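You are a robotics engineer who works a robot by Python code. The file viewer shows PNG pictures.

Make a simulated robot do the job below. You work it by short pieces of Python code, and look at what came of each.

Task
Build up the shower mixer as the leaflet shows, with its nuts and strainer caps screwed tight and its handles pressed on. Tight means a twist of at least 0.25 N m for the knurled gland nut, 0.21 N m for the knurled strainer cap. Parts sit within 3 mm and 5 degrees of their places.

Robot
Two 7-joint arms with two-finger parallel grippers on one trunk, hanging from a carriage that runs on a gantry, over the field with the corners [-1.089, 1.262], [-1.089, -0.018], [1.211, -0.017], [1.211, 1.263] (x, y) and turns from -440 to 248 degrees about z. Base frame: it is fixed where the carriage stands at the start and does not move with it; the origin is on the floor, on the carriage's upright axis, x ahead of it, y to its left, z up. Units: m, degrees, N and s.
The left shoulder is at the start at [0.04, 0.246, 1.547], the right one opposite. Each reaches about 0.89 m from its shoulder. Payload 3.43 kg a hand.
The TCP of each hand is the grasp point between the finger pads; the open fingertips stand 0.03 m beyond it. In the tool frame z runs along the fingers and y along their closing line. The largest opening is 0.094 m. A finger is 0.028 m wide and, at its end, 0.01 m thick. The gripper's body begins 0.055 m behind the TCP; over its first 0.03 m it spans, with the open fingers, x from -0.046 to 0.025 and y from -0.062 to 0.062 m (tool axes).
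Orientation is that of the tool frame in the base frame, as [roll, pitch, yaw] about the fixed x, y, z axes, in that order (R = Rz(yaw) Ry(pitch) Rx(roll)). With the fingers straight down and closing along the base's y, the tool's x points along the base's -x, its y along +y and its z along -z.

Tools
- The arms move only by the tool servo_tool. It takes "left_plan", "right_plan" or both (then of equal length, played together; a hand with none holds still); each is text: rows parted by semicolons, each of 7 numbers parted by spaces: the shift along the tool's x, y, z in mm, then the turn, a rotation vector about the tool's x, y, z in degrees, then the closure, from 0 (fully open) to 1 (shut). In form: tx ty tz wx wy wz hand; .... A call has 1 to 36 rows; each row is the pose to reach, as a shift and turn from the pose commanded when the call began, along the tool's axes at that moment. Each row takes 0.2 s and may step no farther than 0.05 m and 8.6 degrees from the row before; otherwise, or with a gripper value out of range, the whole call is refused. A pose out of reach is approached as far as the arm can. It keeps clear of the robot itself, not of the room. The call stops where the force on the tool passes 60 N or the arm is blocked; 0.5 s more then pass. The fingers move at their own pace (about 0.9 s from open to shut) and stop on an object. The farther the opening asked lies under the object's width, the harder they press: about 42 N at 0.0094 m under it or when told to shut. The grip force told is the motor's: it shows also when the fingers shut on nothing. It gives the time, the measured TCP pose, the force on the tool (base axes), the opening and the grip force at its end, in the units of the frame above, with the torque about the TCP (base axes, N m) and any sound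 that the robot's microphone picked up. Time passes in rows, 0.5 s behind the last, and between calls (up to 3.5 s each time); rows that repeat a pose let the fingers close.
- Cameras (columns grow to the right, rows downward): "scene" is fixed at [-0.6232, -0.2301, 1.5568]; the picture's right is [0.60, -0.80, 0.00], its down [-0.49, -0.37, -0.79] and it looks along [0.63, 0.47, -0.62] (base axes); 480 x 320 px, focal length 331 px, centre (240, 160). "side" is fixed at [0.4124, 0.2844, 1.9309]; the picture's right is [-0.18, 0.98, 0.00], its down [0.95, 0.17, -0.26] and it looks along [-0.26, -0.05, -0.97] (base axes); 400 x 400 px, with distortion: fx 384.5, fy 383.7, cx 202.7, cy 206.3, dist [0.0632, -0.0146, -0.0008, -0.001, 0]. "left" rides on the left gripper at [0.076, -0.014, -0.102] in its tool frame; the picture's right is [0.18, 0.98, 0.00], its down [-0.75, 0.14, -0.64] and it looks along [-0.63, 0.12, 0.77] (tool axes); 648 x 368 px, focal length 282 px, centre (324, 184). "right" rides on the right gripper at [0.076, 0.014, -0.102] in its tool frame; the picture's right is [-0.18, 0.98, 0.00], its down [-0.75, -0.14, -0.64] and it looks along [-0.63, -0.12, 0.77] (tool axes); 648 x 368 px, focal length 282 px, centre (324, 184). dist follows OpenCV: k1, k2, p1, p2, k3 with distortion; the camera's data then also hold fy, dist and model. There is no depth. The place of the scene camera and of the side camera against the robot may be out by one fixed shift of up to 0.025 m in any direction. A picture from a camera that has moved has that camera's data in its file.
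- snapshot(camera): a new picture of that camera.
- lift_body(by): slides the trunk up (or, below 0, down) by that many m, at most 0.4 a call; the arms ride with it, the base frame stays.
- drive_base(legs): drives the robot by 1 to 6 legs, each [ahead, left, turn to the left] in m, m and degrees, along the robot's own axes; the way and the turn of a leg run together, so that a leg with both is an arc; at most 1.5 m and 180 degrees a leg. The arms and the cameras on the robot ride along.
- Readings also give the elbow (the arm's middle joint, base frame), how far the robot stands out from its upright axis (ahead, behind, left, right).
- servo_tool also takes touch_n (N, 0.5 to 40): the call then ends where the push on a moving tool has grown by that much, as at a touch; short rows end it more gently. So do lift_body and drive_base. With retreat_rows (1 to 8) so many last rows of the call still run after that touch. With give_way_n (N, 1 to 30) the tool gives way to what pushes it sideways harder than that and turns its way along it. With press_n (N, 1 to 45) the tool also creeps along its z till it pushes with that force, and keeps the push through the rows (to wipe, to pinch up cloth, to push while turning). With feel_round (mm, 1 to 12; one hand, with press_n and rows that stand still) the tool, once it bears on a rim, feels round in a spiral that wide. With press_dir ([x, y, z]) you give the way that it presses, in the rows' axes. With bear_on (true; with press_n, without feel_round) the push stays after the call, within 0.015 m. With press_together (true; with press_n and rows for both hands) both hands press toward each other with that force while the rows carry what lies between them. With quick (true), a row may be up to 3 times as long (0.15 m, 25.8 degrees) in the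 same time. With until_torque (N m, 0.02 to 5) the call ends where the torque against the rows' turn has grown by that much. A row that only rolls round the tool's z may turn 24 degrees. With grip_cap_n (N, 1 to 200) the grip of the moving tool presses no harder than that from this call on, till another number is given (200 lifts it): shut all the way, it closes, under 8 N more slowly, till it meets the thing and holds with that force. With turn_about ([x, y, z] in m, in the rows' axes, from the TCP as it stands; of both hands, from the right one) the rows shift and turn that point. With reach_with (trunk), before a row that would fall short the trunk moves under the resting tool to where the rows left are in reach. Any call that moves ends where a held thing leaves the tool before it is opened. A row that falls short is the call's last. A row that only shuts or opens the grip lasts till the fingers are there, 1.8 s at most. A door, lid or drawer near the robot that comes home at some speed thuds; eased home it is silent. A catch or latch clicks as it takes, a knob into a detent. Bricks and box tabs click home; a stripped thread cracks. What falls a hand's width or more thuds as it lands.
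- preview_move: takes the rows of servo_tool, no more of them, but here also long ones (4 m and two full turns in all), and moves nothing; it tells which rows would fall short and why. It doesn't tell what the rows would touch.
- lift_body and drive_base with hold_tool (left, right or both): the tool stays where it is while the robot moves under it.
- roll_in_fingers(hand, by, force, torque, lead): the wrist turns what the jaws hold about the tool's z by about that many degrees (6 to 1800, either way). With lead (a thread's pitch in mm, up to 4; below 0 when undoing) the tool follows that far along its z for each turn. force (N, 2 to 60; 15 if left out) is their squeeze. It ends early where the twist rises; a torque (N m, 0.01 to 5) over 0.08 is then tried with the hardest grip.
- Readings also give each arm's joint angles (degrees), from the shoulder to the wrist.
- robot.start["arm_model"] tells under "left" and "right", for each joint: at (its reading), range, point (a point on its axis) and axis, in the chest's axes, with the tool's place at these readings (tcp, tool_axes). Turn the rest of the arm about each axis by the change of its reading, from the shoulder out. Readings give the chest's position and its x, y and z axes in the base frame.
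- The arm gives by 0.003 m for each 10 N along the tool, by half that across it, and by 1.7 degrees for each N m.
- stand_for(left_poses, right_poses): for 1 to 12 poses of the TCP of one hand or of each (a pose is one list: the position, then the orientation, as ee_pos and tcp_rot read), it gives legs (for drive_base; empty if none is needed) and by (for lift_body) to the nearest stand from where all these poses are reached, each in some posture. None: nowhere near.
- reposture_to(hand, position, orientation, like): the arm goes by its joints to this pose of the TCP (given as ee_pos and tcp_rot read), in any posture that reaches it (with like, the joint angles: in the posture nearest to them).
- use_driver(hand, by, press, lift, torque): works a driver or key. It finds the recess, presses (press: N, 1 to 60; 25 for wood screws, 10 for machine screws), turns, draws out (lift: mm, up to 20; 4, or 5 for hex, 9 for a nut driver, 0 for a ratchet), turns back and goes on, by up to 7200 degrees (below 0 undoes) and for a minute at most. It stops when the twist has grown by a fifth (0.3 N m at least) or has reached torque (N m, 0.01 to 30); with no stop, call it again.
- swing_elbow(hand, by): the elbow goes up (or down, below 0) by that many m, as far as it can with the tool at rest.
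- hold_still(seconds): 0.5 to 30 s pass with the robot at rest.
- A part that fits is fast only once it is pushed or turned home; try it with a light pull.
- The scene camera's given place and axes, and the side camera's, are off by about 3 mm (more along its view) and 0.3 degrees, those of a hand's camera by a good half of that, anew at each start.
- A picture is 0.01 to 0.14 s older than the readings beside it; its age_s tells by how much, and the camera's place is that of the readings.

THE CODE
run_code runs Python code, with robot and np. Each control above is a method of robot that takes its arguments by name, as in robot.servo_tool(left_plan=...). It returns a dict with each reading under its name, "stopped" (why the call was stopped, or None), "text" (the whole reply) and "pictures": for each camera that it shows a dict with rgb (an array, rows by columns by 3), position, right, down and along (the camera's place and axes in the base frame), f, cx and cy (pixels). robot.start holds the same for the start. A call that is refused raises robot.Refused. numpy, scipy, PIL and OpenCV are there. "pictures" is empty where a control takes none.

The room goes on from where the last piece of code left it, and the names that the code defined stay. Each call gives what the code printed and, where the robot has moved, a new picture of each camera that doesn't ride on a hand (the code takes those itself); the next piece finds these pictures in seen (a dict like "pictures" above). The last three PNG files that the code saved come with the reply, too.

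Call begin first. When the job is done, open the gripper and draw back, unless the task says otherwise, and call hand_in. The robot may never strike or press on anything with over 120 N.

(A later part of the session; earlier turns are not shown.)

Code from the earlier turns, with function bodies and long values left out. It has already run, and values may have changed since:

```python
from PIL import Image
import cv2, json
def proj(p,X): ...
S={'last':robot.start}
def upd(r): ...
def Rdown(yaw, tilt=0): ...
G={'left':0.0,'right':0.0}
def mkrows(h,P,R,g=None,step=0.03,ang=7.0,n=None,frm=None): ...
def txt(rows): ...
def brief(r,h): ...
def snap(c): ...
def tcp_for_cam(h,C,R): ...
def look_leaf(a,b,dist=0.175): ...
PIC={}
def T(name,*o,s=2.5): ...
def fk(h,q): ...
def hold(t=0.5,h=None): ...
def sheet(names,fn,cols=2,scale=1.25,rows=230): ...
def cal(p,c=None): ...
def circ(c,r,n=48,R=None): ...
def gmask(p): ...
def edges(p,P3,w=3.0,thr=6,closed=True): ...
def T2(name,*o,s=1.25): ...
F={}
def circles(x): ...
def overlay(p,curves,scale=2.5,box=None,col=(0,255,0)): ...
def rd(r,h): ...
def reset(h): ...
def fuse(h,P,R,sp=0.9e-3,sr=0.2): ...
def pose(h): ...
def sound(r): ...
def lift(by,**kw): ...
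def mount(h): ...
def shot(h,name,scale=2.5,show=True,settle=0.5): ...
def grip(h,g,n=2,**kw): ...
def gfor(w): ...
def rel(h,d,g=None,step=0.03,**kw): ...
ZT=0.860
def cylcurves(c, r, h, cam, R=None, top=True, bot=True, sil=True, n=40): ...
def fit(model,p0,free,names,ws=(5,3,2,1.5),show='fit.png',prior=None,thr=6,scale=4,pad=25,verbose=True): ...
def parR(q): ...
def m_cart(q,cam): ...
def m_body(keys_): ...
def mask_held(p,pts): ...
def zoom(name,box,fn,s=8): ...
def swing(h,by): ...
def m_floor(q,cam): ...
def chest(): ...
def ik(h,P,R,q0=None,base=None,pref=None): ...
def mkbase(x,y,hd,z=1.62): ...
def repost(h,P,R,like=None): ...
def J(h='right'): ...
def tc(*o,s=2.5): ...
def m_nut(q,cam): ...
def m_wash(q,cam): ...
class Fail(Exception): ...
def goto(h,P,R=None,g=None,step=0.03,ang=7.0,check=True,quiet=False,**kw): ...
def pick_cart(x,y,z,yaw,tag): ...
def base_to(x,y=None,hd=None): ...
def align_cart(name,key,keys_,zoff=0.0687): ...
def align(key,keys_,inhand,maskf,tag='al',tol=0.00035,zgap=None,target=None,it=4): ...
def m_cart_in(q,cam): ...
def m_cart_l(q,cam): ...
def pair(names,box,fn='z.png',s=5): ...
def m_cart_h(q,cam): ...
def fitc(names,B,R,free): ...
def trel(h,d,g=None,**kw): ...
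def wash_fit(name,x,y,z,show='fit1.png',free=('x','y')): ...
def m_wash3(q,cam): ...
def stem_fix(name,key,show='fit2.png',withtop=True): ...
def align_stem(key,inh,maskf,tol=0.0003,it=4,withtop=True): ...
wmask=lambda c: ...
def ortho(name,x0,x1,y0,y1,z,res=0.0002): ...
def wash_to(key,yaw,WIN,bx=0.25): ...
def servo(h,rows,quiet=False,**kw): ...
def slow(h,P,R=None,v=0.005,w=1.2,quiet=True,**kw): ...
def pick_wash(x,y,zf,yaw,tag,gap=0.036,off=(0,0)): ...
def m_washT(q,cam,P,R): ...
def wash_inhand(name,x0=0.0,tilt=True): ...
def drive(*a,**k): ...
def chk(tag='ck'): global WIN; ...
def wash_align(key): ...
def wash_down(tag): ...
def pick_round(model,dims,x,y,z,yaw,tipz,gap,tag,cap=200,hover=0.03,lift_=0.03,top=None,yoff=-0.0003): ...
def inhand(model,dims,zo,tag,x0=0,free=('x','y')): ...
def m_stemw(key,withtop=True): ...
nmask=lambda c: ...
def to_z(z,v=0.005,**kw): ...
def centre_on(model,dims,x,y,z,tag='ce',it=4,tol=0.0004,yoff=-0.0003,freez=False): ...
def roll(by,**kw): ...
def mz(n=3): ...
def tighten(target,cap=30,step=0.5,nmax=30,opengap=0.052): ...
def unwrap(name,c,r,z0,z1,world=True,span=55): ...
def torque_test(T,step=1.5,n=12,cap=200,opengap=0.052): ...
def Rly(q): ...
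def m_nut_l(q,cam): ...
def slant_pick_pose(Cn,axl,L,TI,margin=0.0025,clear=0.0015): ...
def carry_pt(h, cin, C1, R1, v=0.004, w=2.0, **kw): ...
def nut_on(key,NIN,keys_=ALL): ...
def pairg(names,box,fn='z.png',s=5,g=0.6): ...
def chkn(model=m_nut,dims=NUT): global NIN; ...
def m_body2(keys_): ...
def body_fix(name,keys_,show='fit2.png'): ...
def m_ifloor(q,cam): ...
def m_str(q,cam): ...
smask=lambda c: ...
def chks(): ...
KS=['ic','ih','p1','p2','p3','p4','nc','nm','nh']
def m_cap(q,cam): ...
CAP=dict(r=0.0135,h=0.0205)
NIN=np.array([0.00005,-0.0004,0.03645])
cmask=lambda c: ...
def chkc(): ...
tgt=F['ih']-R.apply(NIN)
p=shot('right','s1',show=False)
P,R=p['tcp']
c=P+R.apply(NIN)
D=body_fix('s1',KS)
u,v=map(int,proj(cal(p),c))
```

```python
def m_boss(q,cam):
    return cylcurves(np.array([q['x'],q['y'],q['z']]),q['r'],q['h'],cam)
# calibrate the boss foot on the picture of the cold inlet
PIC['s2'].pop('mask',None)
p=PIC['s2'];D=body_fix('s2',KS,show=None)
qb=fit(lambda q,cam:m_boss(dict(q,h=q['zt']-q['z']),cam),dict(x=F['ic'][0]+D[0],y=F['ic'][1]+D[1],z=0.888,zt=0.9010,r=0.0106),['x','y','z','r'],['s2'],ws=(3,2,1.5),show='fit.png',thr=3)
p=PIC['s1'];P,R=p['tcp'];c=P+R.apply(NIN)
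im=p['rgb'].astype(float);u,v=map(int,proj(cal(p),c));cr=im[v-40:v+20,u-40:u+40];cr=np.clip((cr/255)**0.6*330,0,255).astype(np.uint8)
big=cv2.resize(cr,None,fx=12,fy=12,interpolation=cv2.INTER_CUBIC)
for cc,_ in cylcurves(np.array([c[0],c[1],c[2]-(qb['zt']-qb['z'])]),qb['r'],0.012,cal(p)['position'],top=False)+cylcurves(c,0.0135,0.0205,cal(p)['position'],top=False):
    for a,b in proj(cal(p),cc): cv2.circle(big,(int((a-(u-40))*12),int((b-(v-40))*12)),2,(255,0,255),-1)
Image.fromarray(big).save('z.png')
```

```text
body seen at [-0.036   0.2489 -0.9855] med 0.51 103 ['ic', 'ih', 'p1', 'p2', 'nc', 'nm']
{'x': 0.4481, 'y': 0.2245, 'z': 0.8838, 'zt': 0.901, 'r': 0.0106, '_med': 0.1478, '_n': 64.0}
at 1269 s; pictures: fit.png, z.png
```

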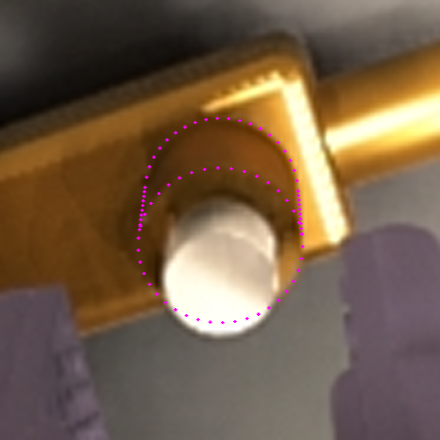

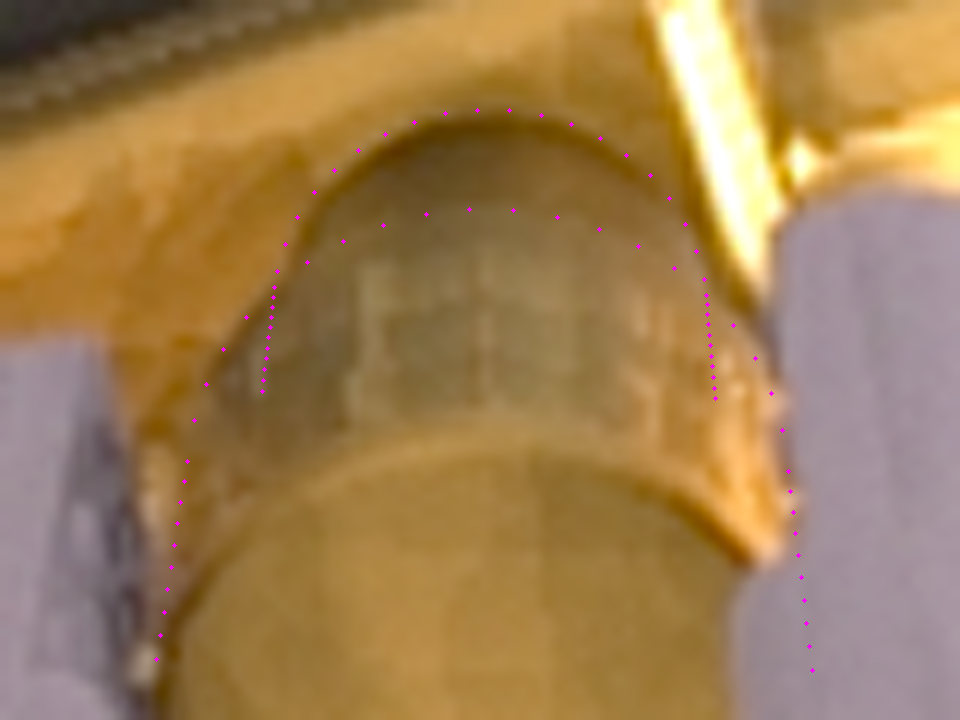

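```python
rel('right',[-0.0003,0,0],quiet=True)
r=servo('right',[[0,0,0,0,0,0,1.0]]*10,press_n=8,feel_round=2)
print(r['text'][:1200])
p=shot('right','s1',show=False);P,R=p['tcp'];c=P+R.apply(NIN);print(c,S['last'].get('right_mean force'))
def bossview(name,c,fn='z.png',key='ih'):
    p=PIC[name];im=p['rgb'].astype(float);u,v=map(int,proj(cal(p),c));cr=im[v-35:v+45,u-40:u+40];cr=np.clip((cr/255)**0.6*330,0,255).astype(np.uint8)
    big=cv2.resize(cr,None,fx=11,fy=11,interpolation=cv2.INTER_CUBIC)
    for cc,_ in cylcurves(np.array([c[0],c[1],0.8843]),0.0106,0.012,cal(p)['position'],top=False)+cylcurves(c,0.0135,0.0205,cal(p)['position']):
        for a,b in proj(cal(p),cc): cv2.circle(big,(int((a-(u-40))*11),int((b-(v-35))*11)),2,(255,0,255),-1)
    Image.fromarray(big).save(fn)
bossview('s1',c)
```

```text
right t 1286.3 pos [0.4259, 0.372, 0.932] rot [179.5, 0.7, -90.0] F [-1.7, 2.9, 6.1] M [0.07, 0.09, 0.0] gap 0.0267 gf 42.2 stop None
   >> the right tool went since the first touch: [-0.0001, -0.001, -0.0049]
time: 1286.3
left_ee_pos: [-0.1327, 0.2169, 1.1546]
left_tcp_rot: [180.0, -0.2, -88.0]
left_wrist_force: [-0.3, -0.3, -0.4]
left_mean force: [0.01, -0.02, -0.02]
left_moment: [-0.02, 0.02, -0.03]
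left_finger_gap: 0.0502
left_gripper_force: 0.2
left_joint angles: [7.7, 62.5, -45.1, 132.8, -83.9, -43.9, 145.6]
left_elbow: [-0.3876, 0.0963, 1.447]
right_ee_pos: [0.4259, 0.372, 0.932]
right_tcp_rot: [179.5, 0.7, -90.0]
right_wrist_force: [-1.7, 2.9, 6.1]
right_mean force: [-1.75, -0.78, 7.18]
right_moment: [0.07, 0.09, 0.0]
right_finger_gap: 0.0267
right_gripper_force: 42.2
right_joint angles: [9.3, 30.4, -35.8, 70.5, -48.1, -47.8, 76.0]
right_elbow: [0.5482, 0.1188, 1.3216]
right joints allow a turn about the tool's z of: [210.0, -320.0]
the right tool went since the first touch: [-0.0001, -0.001, -0.0049]
trunk travel left (down, up): [-0.768, 0.013]
robot x, y, heading: [0.1474, 0.0037, 89.7]
stands out: [0.411, 0.094, 0.615, 0.482]
chest position: [0.1469, 0.006, 1.6144]
chest axes: [[0.0022, 1.0, 0.0007], [-1.0, 0.0022, 0.0001], [0.0001, -0.0007, 1.0]]
[0.4256 0.3721 0.8961] [-1.86, 3.0, 6.2]
at 1287 s; pictures: scene, side, z.png
```

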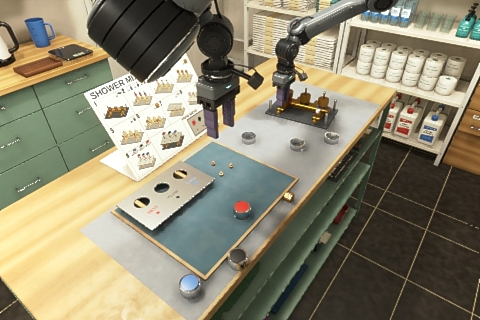

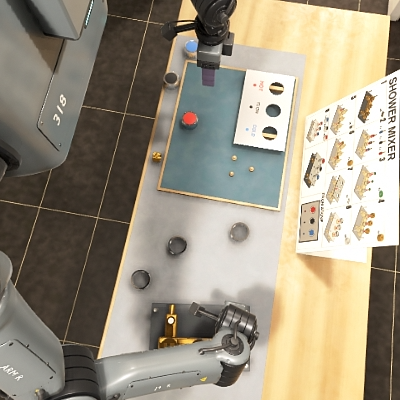

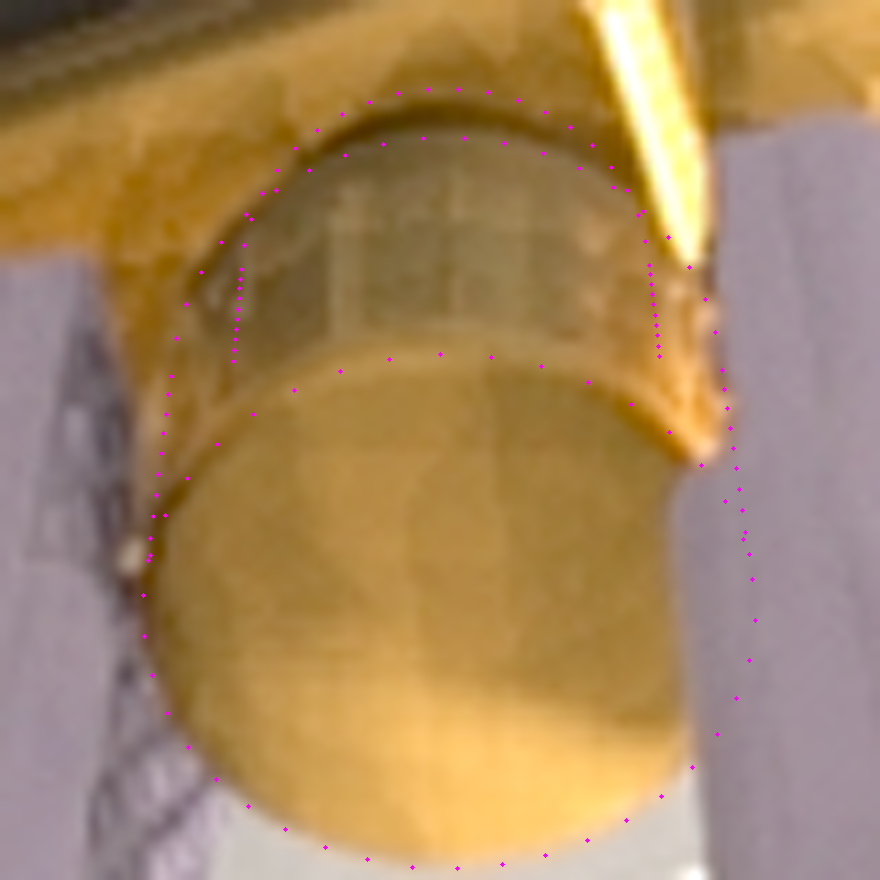

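```python
P,R=pose('right');goto('right',P+[-0.0003,0.0004,0.0012],Rdown(90),quiet=True);hold(0.5,'right');print(S['last']['right_mean force'])
r=roll(720,force=15,lead=1.5,torque=0.28)
print([l for l in r['text'].split('\n') if 'roll' in l or 'stop' in l])
p=shot('right','s1',show=False);P,R=p['tcp'];c=P+R.apply(NIN);print(c);bossview('s1',c)
```

```text
right t 1287.8 pos [0.4258, 0.3721, 0.932] rot [179.7, 0.4, -89.8] F [-2.4, 4.8, 3.1] M [0.16, 0.19, 0.05] gap 0.0267 gf 41.9 stop None
[-2.01, 3.92, 2.0]
right t 1328.8 pos [0.4251, 0.3714, 0.9325] rot [-179.9, 0.6, 89.7] F [0.5, -0.2, 0.0] M [0.03, 0.02, 0.03] gap 0.0425 gf 0.1 stop None
   >> fingers rolled: 720.0
   >> strokes: 5
[-0.4, -12.0, 15.6, 72.6, 30.3, -66.7, 136.2]
['fingers rolled: 720.0']
[0.4245 0.3716 0.8965]
at 1329 s; pictures: scene, side, z.png
```

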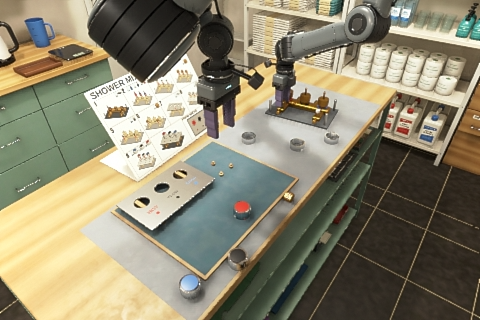

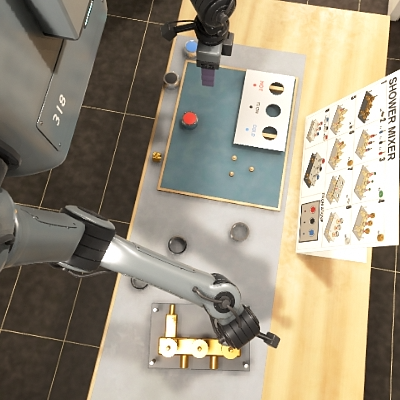

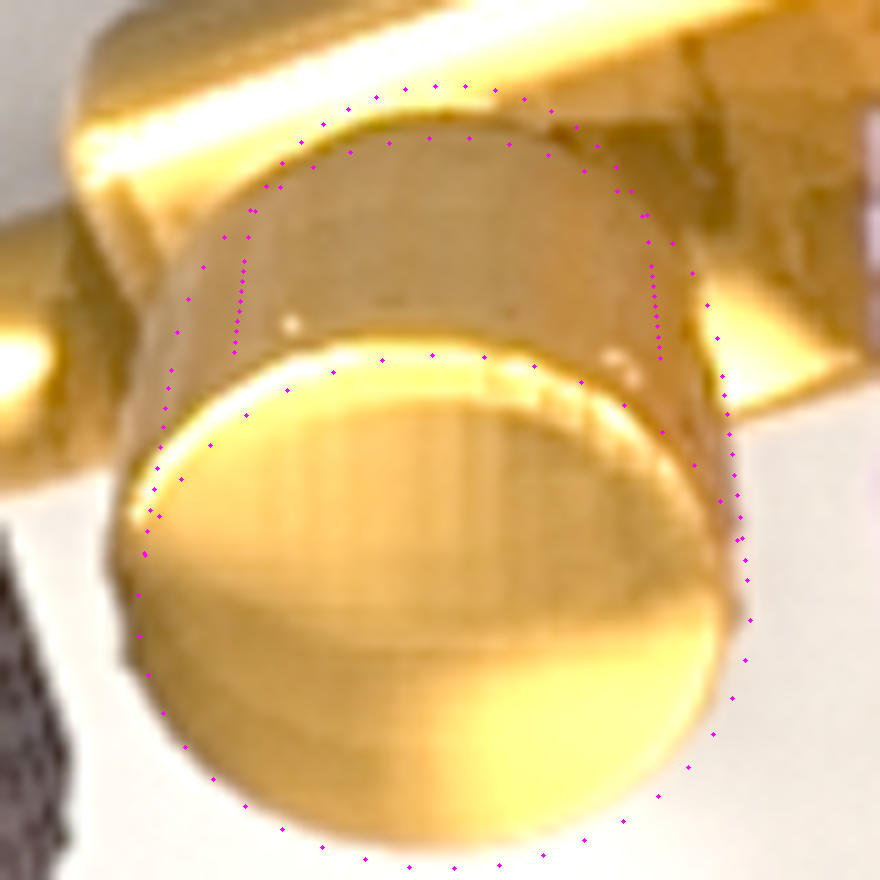

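```python
q=fit(m_cap,dict(CAP,x=c[0],y=c[1],z=0.894),['x','y','z'],['s1'],ws=(4,3,2,1.5),show='fit.png')
P,R=pose('right');print(P,R.inv().apply(np.array([q['x'],q['y'],q['z']])-P)*1000)
```

```text
{'r': 0.0135, 'h': 0.0205, 'x': 0.4243, 'y': 0.3738, 'z': 0.898, '_med': 0.396, '_n': 68.0}
[0.425  0.372  0.9329] [ 2.1645 -0.6438 34.9317]
at 1329 s; pictures: fit.png
```

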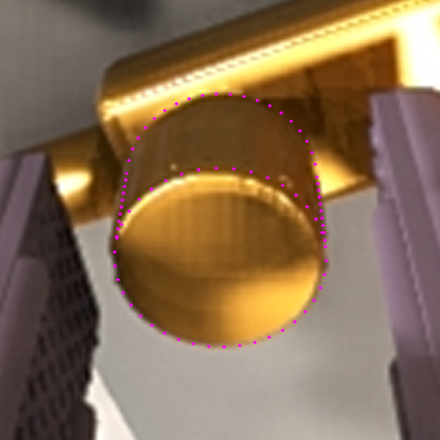

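```python
print(S['last']['right joints allow a turn about the tool\'s z of'])
grip('right',gfor(0.036),quiet=True)
def spin(deg,st=12):
    n=int(np.ceil(abs(deg)/st));return servo('right',[[0,0,0,0,0,deg*(i+1)/n,G['right']] for i in range(n)],quiet=True)
shot('right','v0',show=False);spin(-90);shot('right','v1',show=False);spin(-90);shot('right','v2',show=False);J()
q=fit(m_cap,dict(CAP,x=0.4249,y=0.372,z=0.894),['x','y','z'],['v0','v1','v2'],ws=(4,3,2,1.5),show='fit.png')
P,R=pose('right');print(P,R.as_euler('xyz',degrees=True),R.inv().apply(np.array([q['x'],q['y'],q['z']])-P)*1000)
```

```text
Traceback (most recent call last):
  File "code142", line 1, in <module>
    print(S['last']['right joints allow a turn about the tool\'s z of'])
          ~~~~~~~~~^^^^^^^^^^^^^^^^^^^^^^^^^^^^^^^^^^^^^^^^^^^^^^^^^^^^
KeyError: "right joints allow a turn about the tool's z of"
at 1329 s; pictures: none, as the robot has not moved
```

```python
grip('right',gfor(0.036),quiet=True)
def spin(deg,st=12):
    n=int(np.ceil(abs(deg)/st));return servo('right',[[0,0,0,0,0,deg*(i+1)/n,G['right']] for i in range(n)],quiet=True)
shot('right','v0',show=False);spin(-90);shot('right','v1',show=False);spin(-90);shot('right','v2',show=False);J()
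q=fit(m_cap,dict(CAP,x=0.4249,y=0.372,z=0.894),['x','y','z'],['v0','v1','v2'],ws=(4,3,2,1.5),show='fit.png')
P,R=pose('right');print(P,R.as_euler('xyz',degrees=True),R.inv().apply(np.array([q['x'],q['y'],q['z']])-P)*1000)
```

```text
[1.5, 19.6, -15.2, 70.2, -41.9, -60.5, 54.0]
{'r': 0.0135, 'h': 0.0205, 'x': 0.4242, 'y': 0.3717, 'z': 0.8949, '_med': 0.4809, '_n': 178.0}
[0.4255 0.3716 0.9322] [-179.712    -0.6715  -90.6041] [-0.519   1.4366 37.2749]
at 1336 s; pictures: scene, side, fit.png
```

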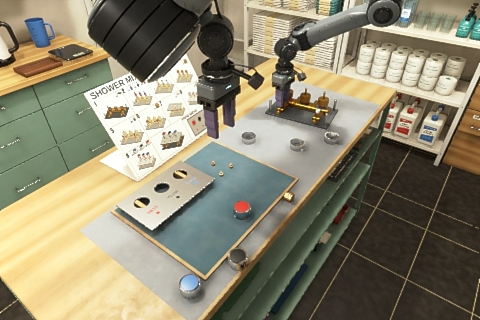

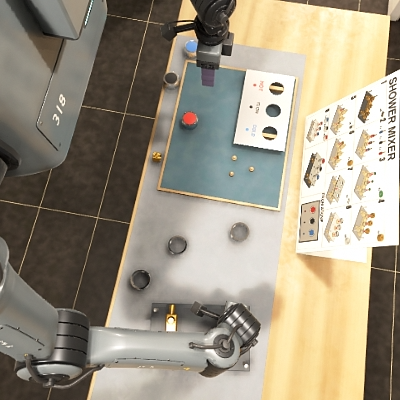

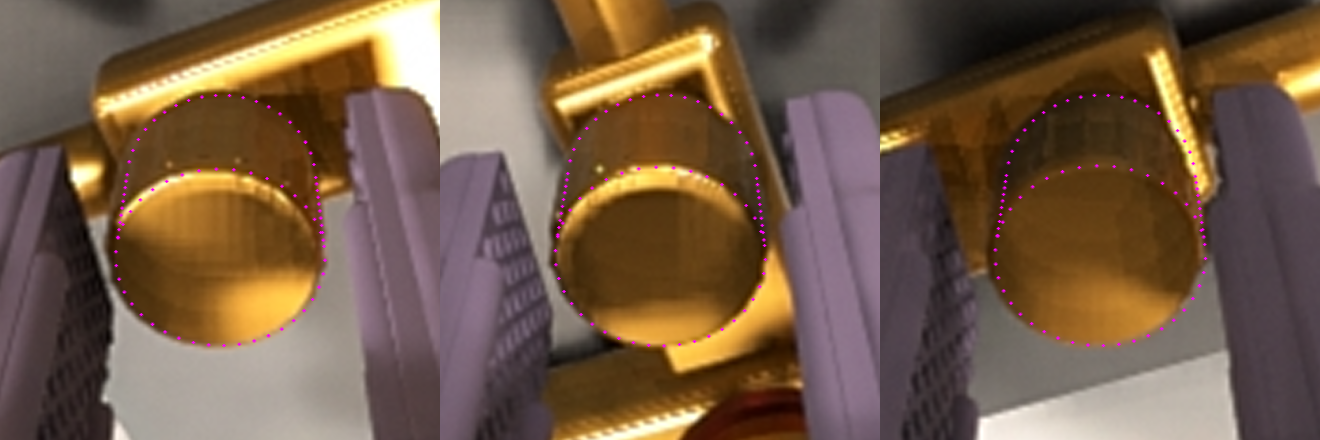

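```python
goto('right',[q['x']-0.0002,q['y'],0.9305],Rdown(90),quiet=True)
q=centre_on(m_cap,CAP,q['x'],q['y'],q['z'],it=2,tol=0.0006)
r=roll(720,force=15,lead=1.5,torque=0.28)
print([l for l in r['text'].split('\n') if 'roll' in l or 'stop' in l])
shot('right','v0',show=False)
q=fit(m_cap,dict(CAP,x=q['x'],y=q['y'],z=0.894),['x','y'],['v0'],ws=(4,3,2,1.5),show='fit.png')
```

```text
off [ 1.7332 -0.5368] 0.19 66 z 0.8949467828367714
off [-0.1666  0.4016] 0.3 72 z 0.8949467828367714
right t 1387.4 pos [0.425, 0.3728, 0.9292] rot [-179.9, -0.3, 138.6] F [0.2, -0.1, 0.8] M [0.0, 0.0, 0.01] gap 0.0426 gf 0.1 stop the twist at the wrist rose to the torque asked for
   >> fingers rolled: 467.0
   >> strokes: 7
   >> stopped: the twist at the wrist rose to the torque asked for
[-5.2, 0.5, 5.0, 74.5, -3.6, -69.3, 129.6]
['fingers rolled: 467.0', 'stopped: the twist at the wrist rose to the torque asked for']
{'r': 0.0135, 'h': 0.0205, 'x': 0.4251, 'y': 0.3722, 'z': 0.894, '_med': 0.4546, '_n': 69.0}
at 1388 s; pictures: scene, side, fit1.png, fit.png
```

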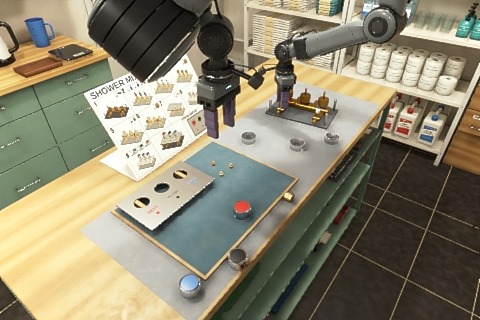

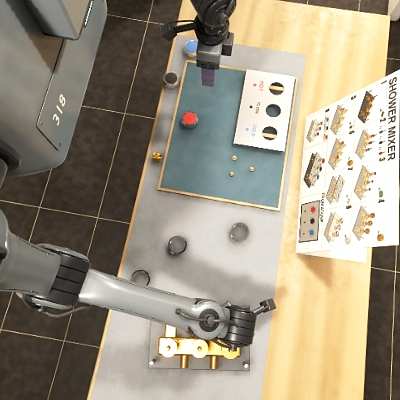

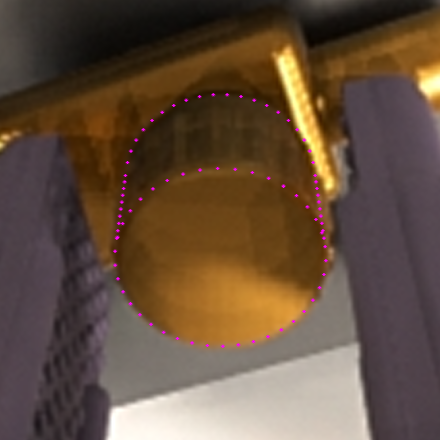

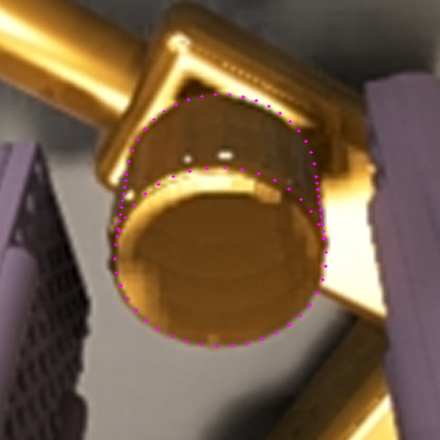

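```python
grip('right',gfor(0.036),quiet=True)
spin(-65);shot('right','v1',show=False);spin(-66);shot('right','v2',show=False);J()
q=fit(m_cap,dict(CAP,x=0.4249,y=0.372,z=0.893),['x','y','z'],['v0','v1','v2'],ws=(4,3,2,1.5),show='fit.png')
q=centre_on(m_cap,CAP,q['x'],q['y'],q['z'],it=3,tol=0.0006)
torque_test(0.27,n=12,opengap=0.036)
torque_test(0.27,n=12,opengap=0.036)
```

```text
[5.4, 25.3, -25.7, 69.2, -45.6, -53.4, 65.5]
{'r': 0.0135, 'h': 0.0205, 'x': 0.4252, 'y': 0.3713, 'z': 0.8931, '_med': 0.4278, '_n': 181.0}
off [ 0.6652 -0.7269] 0.21 68 z 0.8931472382977292
off [-0.6472 -0.1555] 0.27 69 z 0.8931472382977292
off [-0.6678 -0.1701] 0.3 64 z 0.8931472382977292
turned 17.4 m0 0.08 M [0.07, -0.08, 0.21] None
right t 1405.1 pos [0.4241, 0.3722, 0.9299] rot [179.8, 0.0, -109.4] F [-0.1, 0.5, 1.4] M [0.02, 0.02, -0.12] gap 0.0268 gf 41.5 stop stopped in row 3 (right hand): the torque grew by the amount asked; the commanded pose is now the measured one
   >> stopped in row 3 (right hand): the torque grew by the amount asked; the commanded pose is now the measured one
turned 1.1 m0 -0.05 M [0.02, 0.02, -0.12] stopped in row 3 (right hand): the torque grew by the amount asked; the commanded pose is now the measured one
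at 1406 s; pictures: scene, side, fit.png, fit1.png
```

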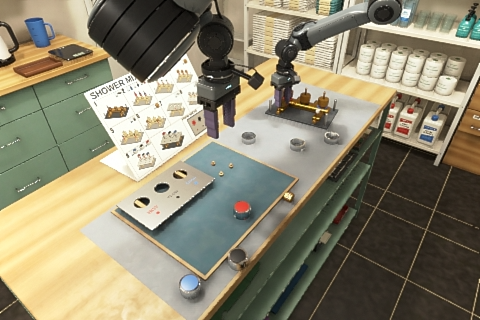

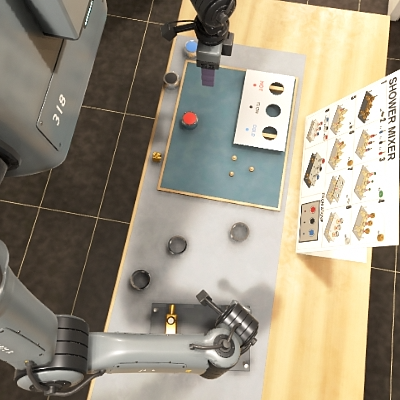

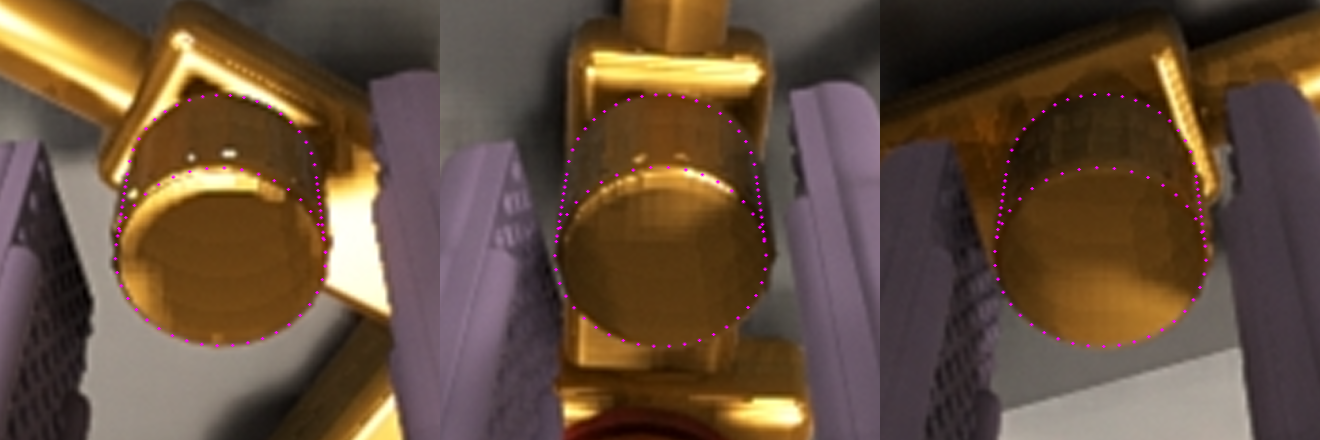

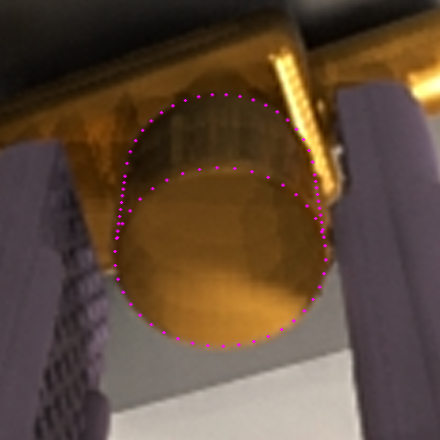

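```python
def torque_abs(T,step=1.5,n=14,opengap=0.036):
    grip('right',1.0,grip_cap_n=200,quiet=True);ms=[hold(0.5)['right_moment'][2] for _ in range(2)];m0=float(np.mean(ms));y0=S['last']['right_tcp_rot'][2]
    r=servo('right',[[0,0,0,0,0,step*(i+1),1.0] for i in range(n)],until_torque=max(0.05,T-m0),quiet=True)
    d=(y0-r['right_tcp_rot'][2]+180)%360-180;print('turned',round(d,1),'m0',ms,'M',r['right_moment'],'gap',r['right_finger_gap'],bool(r['stopped']))
    grip('right',gfor(opengap),quiet=True);return r['stopped'],d
print('free',hold(0.5)['right_moment'])
torque_abs(0.29);torque_abs(0.29)
```

```text
free [0.0, 0.0, -0.01]
right t 1409.6 pos [0.4239, 0.372, 0.9299] rot [179.9, 0.0, -112.1] F [-0.3, -0.7, 1.5] M [0.14, 0.09, -0.02] gap 0.027 gf 41.8 stop stopped in row 3 (right hand): the torque grew by the amount asked; the commanded pose is now the measured one
   >> stopped in row 3 (right hand): the torque grew by the amount asked; the commanded pose is now the measured one
turned 2.8 m0 [-0.03, -0.03] M [0.14, 0.09, -0.02] gap 0.027 True
right t 1413.4 pos [0.424, 0.3721, 0.9299] rot [179.9, 0.0, -112.4] F [-0.6, 0.1, 0.3] M [-0.01, -0.1, -0.05] gap 0.0267 gf 41.7 stop stopped in row 3 (right hand): the torque grew by the amount asked; the commanded pose is now the measured one
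   >> stopped in row 3 (right hand): the torque grew by the amount asked; the commanded pose is now the measured one
turned 0.9 m0 [0.07, 0.01] M [-0.01, -0.1, -0.05] gap 0.0267 True
at 1414 s; pictures: scene, side
```

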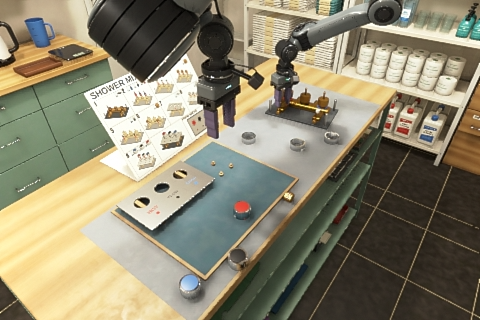

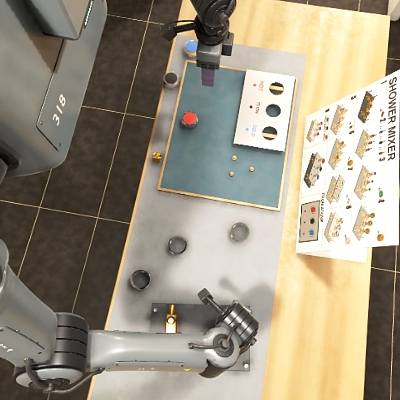

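```python
torque_abs(0.32);torque_abs(0.31)
shot('right','v0',show=False);q=fit(m_cap,dict(CAP,x=0.4249,y=0.372,z=0.893),['x','y'],['v0'],ws=(4,3,2,1.5),show='fit.png')
rel('right',[0,0,0.035],step=0.008)
goto('right',[0.40,0.33,0.99],Rdown(90),step=0.015,g=gfor(0.05));J()
```

```text
turned 20.2 m0 [0.04, 0.09] M [0.03, 0.04, 0.19] gap 0.0265 False
turned 20.3 m0 [-0.08, 0.04] M [0.12, 0.12, 0.28] gap 0.0262 False
{'r': 0.0135, 'h': 0.0205, 'x': 0.425, 'y': 0.373, 'z': 0.893, '_med': 0.531, '_n': 63.0}
right t 1431.9 pos [0.4233, 0.3706, 0.9646] rot [179.8, 0.0, -154.1] F [1.0, 0.5, 0.1] M [0.0, 0.0, 0.01] gap 0.0359 gf 0.0 stop None
right t 1434.3 pos [0.4013, 0.3296, 0.992] rot [179.8, 0.0, -90.0] F [0.4, 0.2, -0.1] M [-0.01, 0.0, 0.01] gap 0.0501 gf 0.1 stop None
[-6.2, 22.0, -12.7, 89.1, -59.4, -66.5, 73.0]
at 1434 s; pictures: scene, side, fit.png
```

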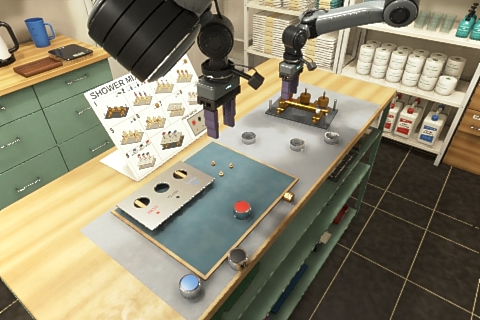

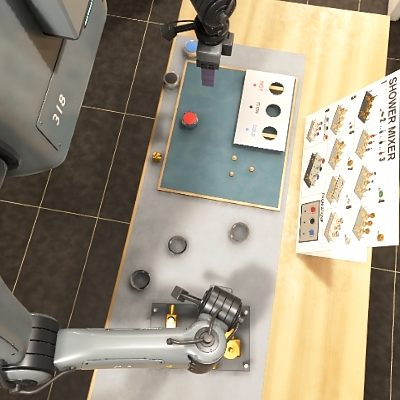

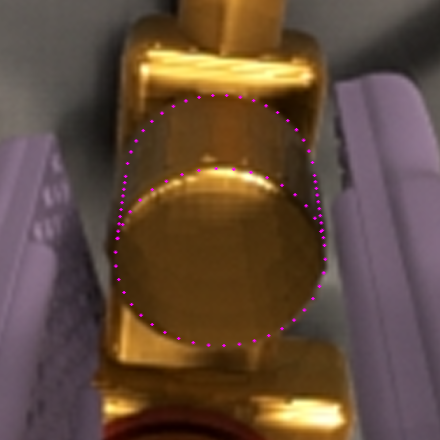

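```python
base_to(-0.2,0.003,90);print(pose('right')[0])
goto('right',[0.01,0.13,0.99],Rdown(90),step=0.02);J()
shot('right','l0')
goto('right',[0.01,0.08,0.96],Rdown(90),step=0.02);J()
shot('right','l1')
```

```text
base [-0.1954, 0.0048, 90.4] None [-0.4781, 0.211, 1.1534] [0.0521, 0.3309, 0.9893]
[0.0521 0.3309 0.9893]
right t 1439.5 pos [0.0098, 0.1303, 0.9917] rot [179.8, -0.1, -90.2] F [1.0, 0.5, 0.0] M [0.02, 0.01, 0.02] gap 0.0501 gf 0.0 stop None
[-29.1, 39.4, -36.1, 111.4, -21.1, -62.8, 70.4]
right t 1441.0 pos [0.0093, 0.0784, 0.9598] rot [-179.9, 0.2, -90.0] F [0.0, -0.5, -0.1] M [0.0, 0.01, 0.06] gap 0.0501 gf 0.0 stop None
[-28.7, 42.1, -48.6, 106.6, -2.6, -57.2, 63.4]
at 1441 s; pictures: scene, side, l0.png, l1.png
```

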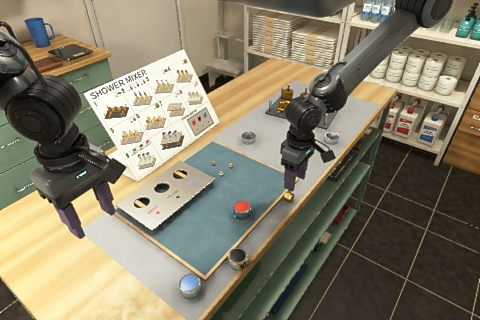

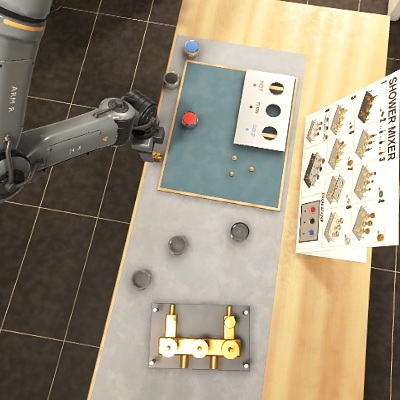

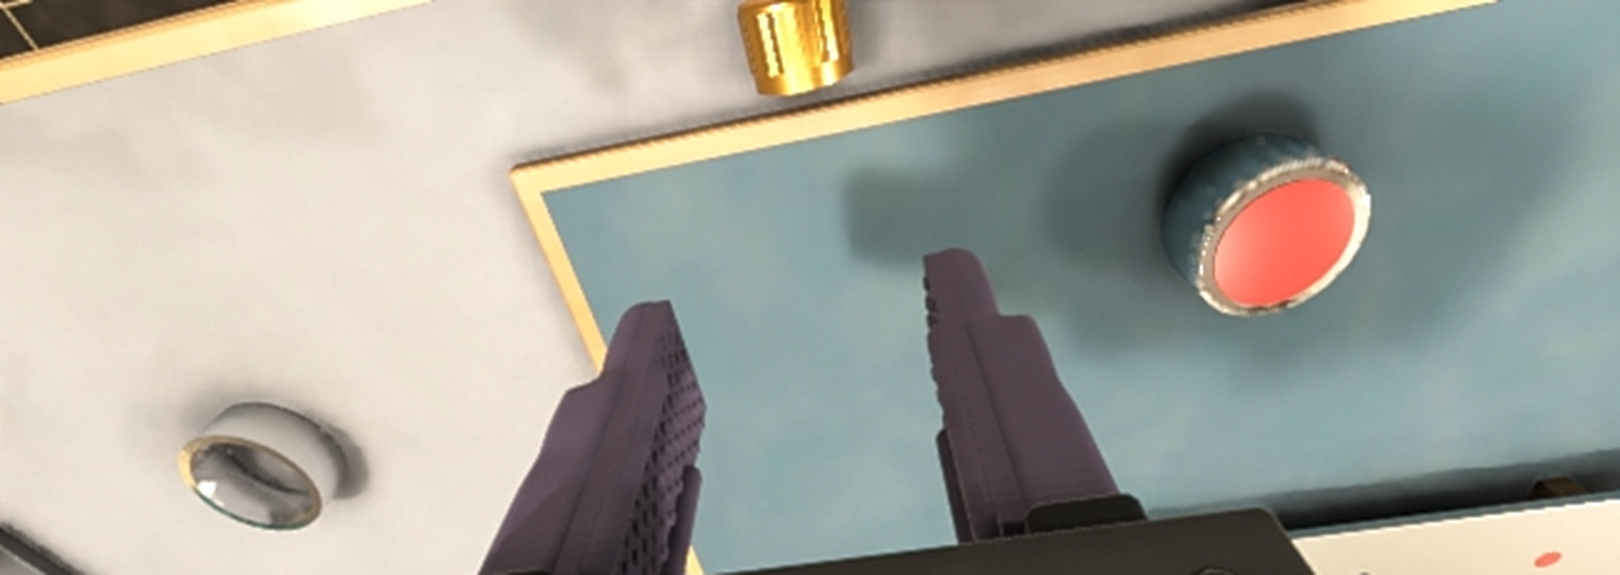

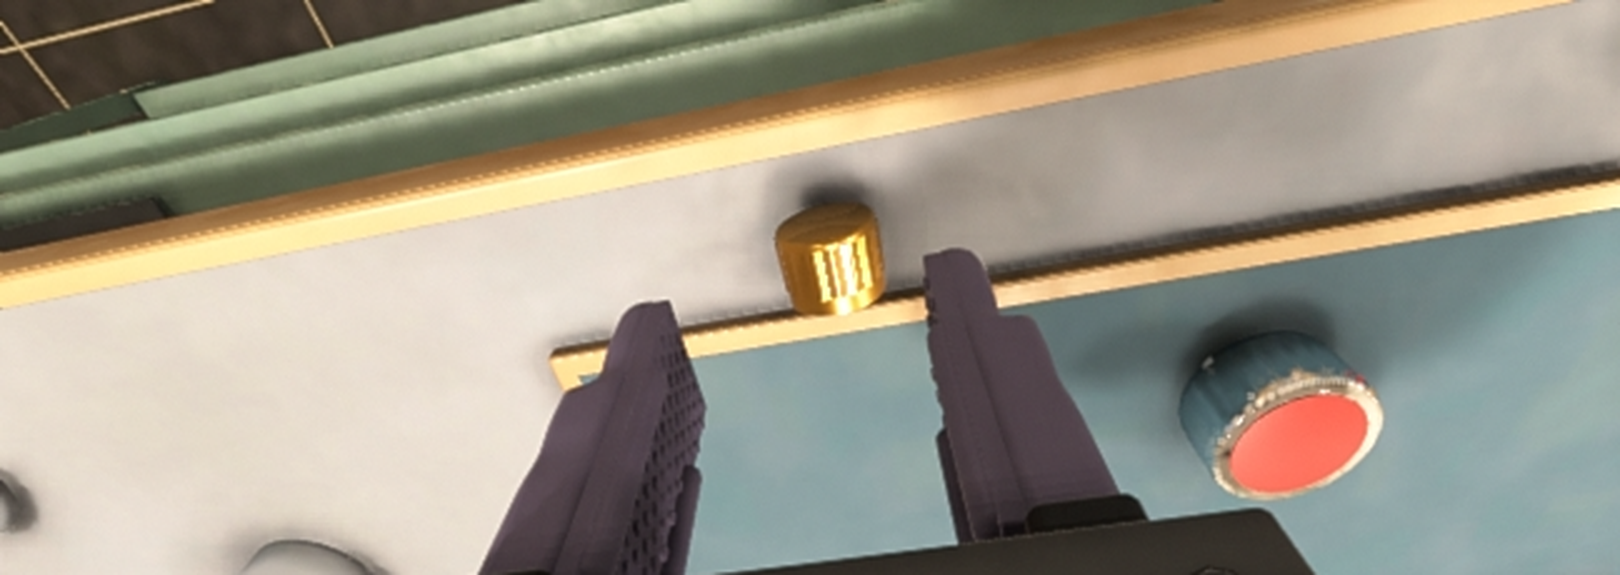

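```python
ql=fit(m_nut_l,dict(CAP,x=0.005,y=0.078,z=ZT+0.0135,yaw=-1.571/100,ri=0),['x','y','yaw'],['l0','l1'],ws=(10,6,4,3,2),show=None)
ql=fit(m_nut_l,ql,['x','y','z','yaw'],['l0','l1'],ws=(3,2,1.5),show='fit.png');print(np.degrees(ql['yaw']*100))
axl=-Rly(ql).apply([0,0,1]);Cn=np.array([ql['x'],ql['y'],ql['z']])+axl*CAP['h']/2
for TI in (44,55):
  P1,R1=slant_pick_pose(Cn,axl,CAP['h'],TI,margin=0.002)
  for b in [(-0.195,0.0,90,1.615),(-0.3,0,90,1.615),(-0.4,0,90,1.6),(-0.25,0,70,1.6),(-0.3,0,60,1.6),(-0.3,0,45,1.6)]:
    print(TI,b,ik('right',P1,R1,base=mkbase(*b)))
print(P1)
```

```text
{'r': 0.0135, 'h': 0.0205, 'x': 0.0048, 'y': 0.0778, 'z': 0.8735, 'yaw': -0.0157, 'ri': 0.0, '_med': 0.4543, '_n': 96.0}
{'r': 0.0135, 'h': 0.0205, 'x': 0.005, 'y': 0.0774, 'z': 0.8742, 'yaw': -0.0154, 'ri': 0.0, '_med': 0.4225, '_n': 91.0}
-88.49824338944313
44 (-0.195, 0.0, 90, 1.615) (array([-17.5,  25.8, -89.4,  62.3,  65.3, -15.3,  55.9]), 0.0002)
44 (-0.3, 0, 90, 1.615) (array([-17.6,  36.2, -88.9,  62.6,  62.8, -10.8,  65.2]), 0.0002)
44 (-0.4, 0, 90, 1.6) (array([-16.3,  45.4, -92.3,  60.8,  62.9,  -7.5,  76. ]), 0.0002)
44 (-0.25, 0, 70, 1.6) (array([-31.5,  32.1, -45.6,  80.3,  24.1,   3.2,  23.5]), 0.0003)
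44 (-0.3, 0, 60, 1.6) (array([-31.5,  27.2, -24.1,  80.2,  -3.5,   3.8,   7.9]), 0.0003)
44 (-0.3, 0, 45, 1.6) (array([-22.7,  19.9, -18.2,  76.2, -22.4,  -3.5,  -7.2]), 0.0003)
55 (-0.195, 0.0, 90, 1.615) (array([ -11.5,   13.1, -116.8,   33.1,   80.3,  -28.2,   77.2]), 0.0002)
55 (-0.3, 0, 90, 1.615) (array([ -10.7,   22. , -120.8,   31.6,   80.1,  -27.8,   88.3]), 0.0001)
55 (-0.4, 0, 90, 1.6) (array([ -10.6,   29.2, -126.3,   27.2,   80.3,  -28.8,  100.5]), 0.0001)
55 (-0.25, 0, 70, 1.6) (array([  -0.9,   31.7, -109.8,   59. ,   67.1,   -8.2,   60.8]), 0.0002)
55 (-0.3, 0, 60, 1.6) (array([-29.9,  25. , -23.9,  71.2,  -3.1,  21.4,   6.1]), 0.0004)
55 (-0.3, 0, 45, 1.6) (array([-18.1,  -3.3,  25.5,  59.2, -56.3,  -8.2, -44.5]), 0.0002)
[0.0054 0.0633 0.8902]
at 1441 s; pictures: fit.png
```

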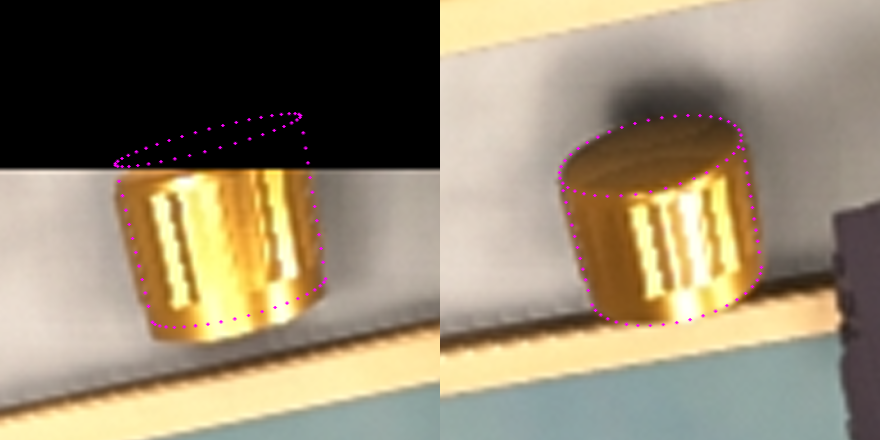

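```python
rel('right',[0,0,0.02],quiet=True)
r=upd(robot.drive_base(legs=[[0,0.07,-15]],hold_tool='right'));reset('left');reset('right');print(r['stopped'],r['robot x, y, heading'],r['left_ee_pos'],r['right_ee_pos']);J()
TI=48;P1,R1=slant_pick_pose(Cn,axl,CAP['h'],TI,margin=0.002)
goto('right',P1+[0,-0.005,0.045],R1,g=gfor(0.044),step=0.015,ang=4);J();print(S['last']['right_elbow'])
shot('right','l2')
ql=fit(m_nut_l,ql,['x','y','z','yaw'],['l1','l2'],ws=(4,3,2,1.5),show='fit.png');print(np.degrees(ql['yaw']*100))
```

```text
None [-0.2687, 0.009, 75.5] [-0.4827, 0.2853, 1.1539] [0.0092, 0.0785, 0.9811]
[-25.0, 46.2, -38.2, 109.0, -27.1, -56.7, 64.2]
right t 1447.8 pos [0.007, 0.06, 0.9372] rot [-179.7, 48.2, -88.2] F [-0.5, -0.2, -0.7] M [0.05, -0.01, 0.0] gap 0.0441 gf 0.0 stop None
[-31.7, 39.0, -58.0, 81.9, 41.9, 4.8, 34.7]
[0.1376, -0.1887, 1.3697]
{'r': 0.0135, 'h': 0.0205, 'x': 0.0051, 'y': 0.0771, 'z': 0.8748, 'yaw': -0.0154, 'ri': 0.0, '_med': 0.3524, '_n': 149.0}
-88.04834941168417
at 1448 s; pictures: scene, side, l2.png, fit.png
```

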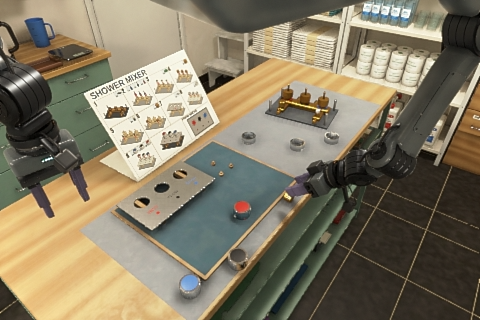

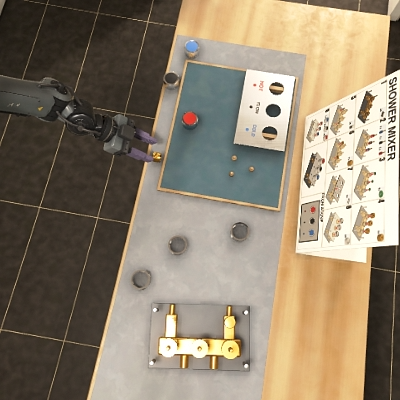

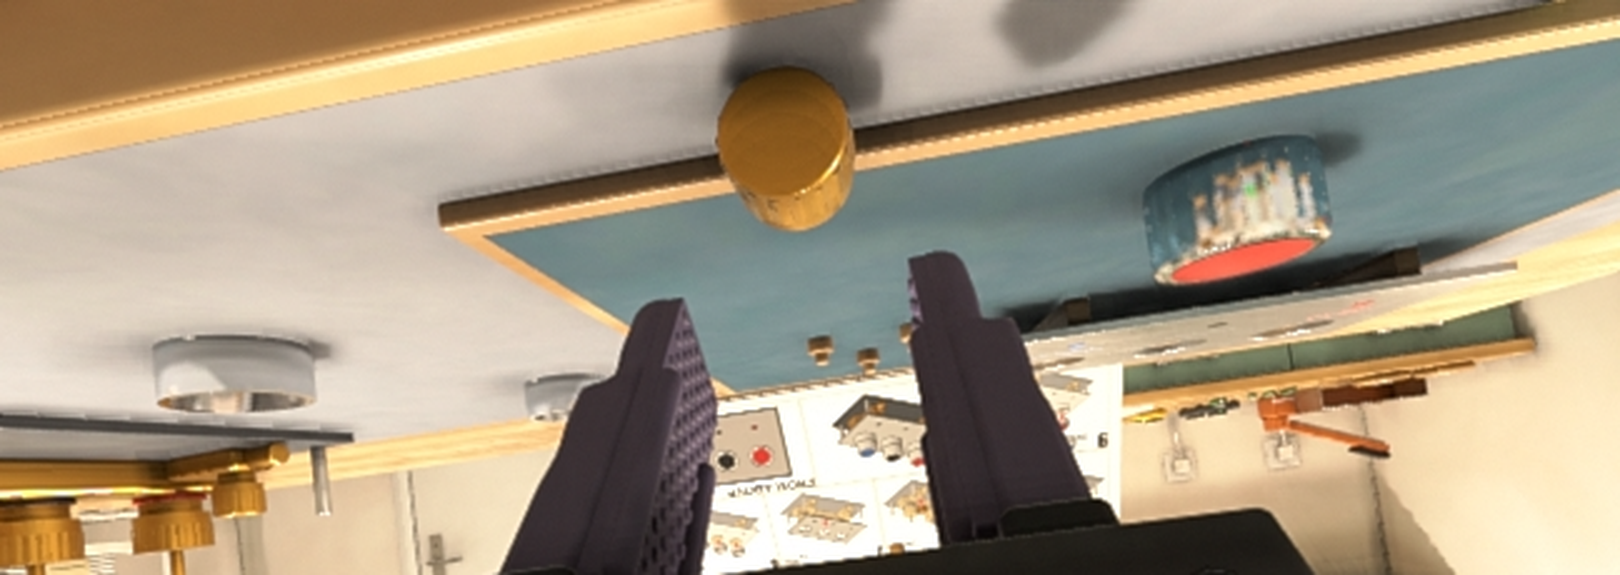

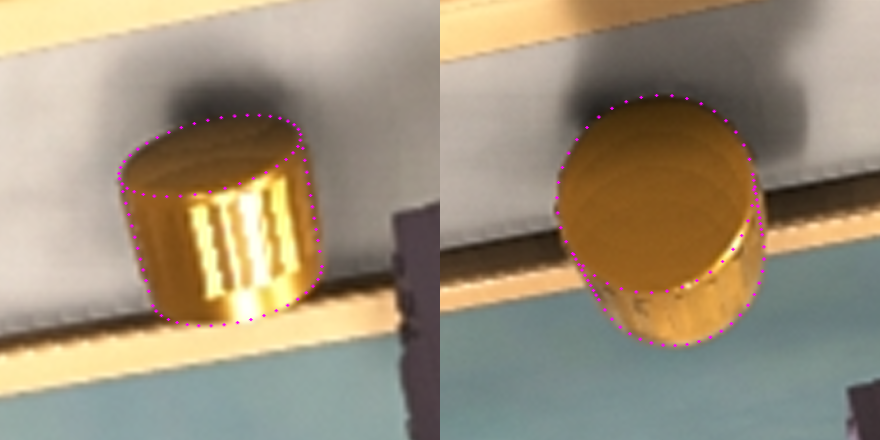

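```python
axl=-Rly(ql).apply([0,0,1]);Cn=np.array([ql['x'],ql['y'],ql['z']])+axl*CAP['h']/2
P1,R1=slant_pick_pose(Cn,axl,CAP['h'],TI,margin=0.002,clear=0.002)
goto('right',P1+[0,0,0.02],R1,step=0.008,quiet=True)
shot('right','l3',show=False);ql=fit(m_nut_l,ql,['x','y','z','yaw'],['l1','l2','l3'],ws=(3,2,1.5),show=None);print(np.degrees(ql['yaw']*100))
axl=-Rly(ql).apply([0,0,1]);Cn=np.array([ql['x'],ql['y'],ql['z']])+axl*CAP['h']/2
P1,R1=slant_pick_pose(Cn,axl,CAP['h'],TI,margin=0.002,clear=0.002)
r=goto('right',P1,R1,step=0.002,touch_n=3)
shot('right','l4');q4=fit(m_nut_l,ql,['x'],['l4'],ws=(3,2,1.5),show='fit.png')
P,R=pose('right');print(R.inv().apply(np.array([q4['x'],q4['y'],q4['z']])+axl*0.005-P)*1000)
```

```text
{'r': 0.0135, 'h': 0.0205, 'x': 0.005, 'y': 0.0772, 'z': 0.8746, 'yaw': -0.0153, 'ri': 0.0, '_med': 0.4167, '_n': 212.0}
-87.78806309724595
right t 1452.4 pos [0.0055, 0.0632, 0.8918] rot [179.8, 47.9, -88.0] F [0.7, 0.1, 0.3] M [-0.01, 0.01, -0.01] gap 0.0441 gf 0.1 stop None
{'r': 0.0135, 'h': 0.0205, 'x': 0.0053, 'y': 0.0772, 'z': 0.8746, 'yaw': -0.0153, 'ri': 0.0, '_med': 0.525, '_n': 51.0}
[ 0.5651 -0.2976 25.6041]
at 1453 s; pictures: scene, side, l4.png, fit.png
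```

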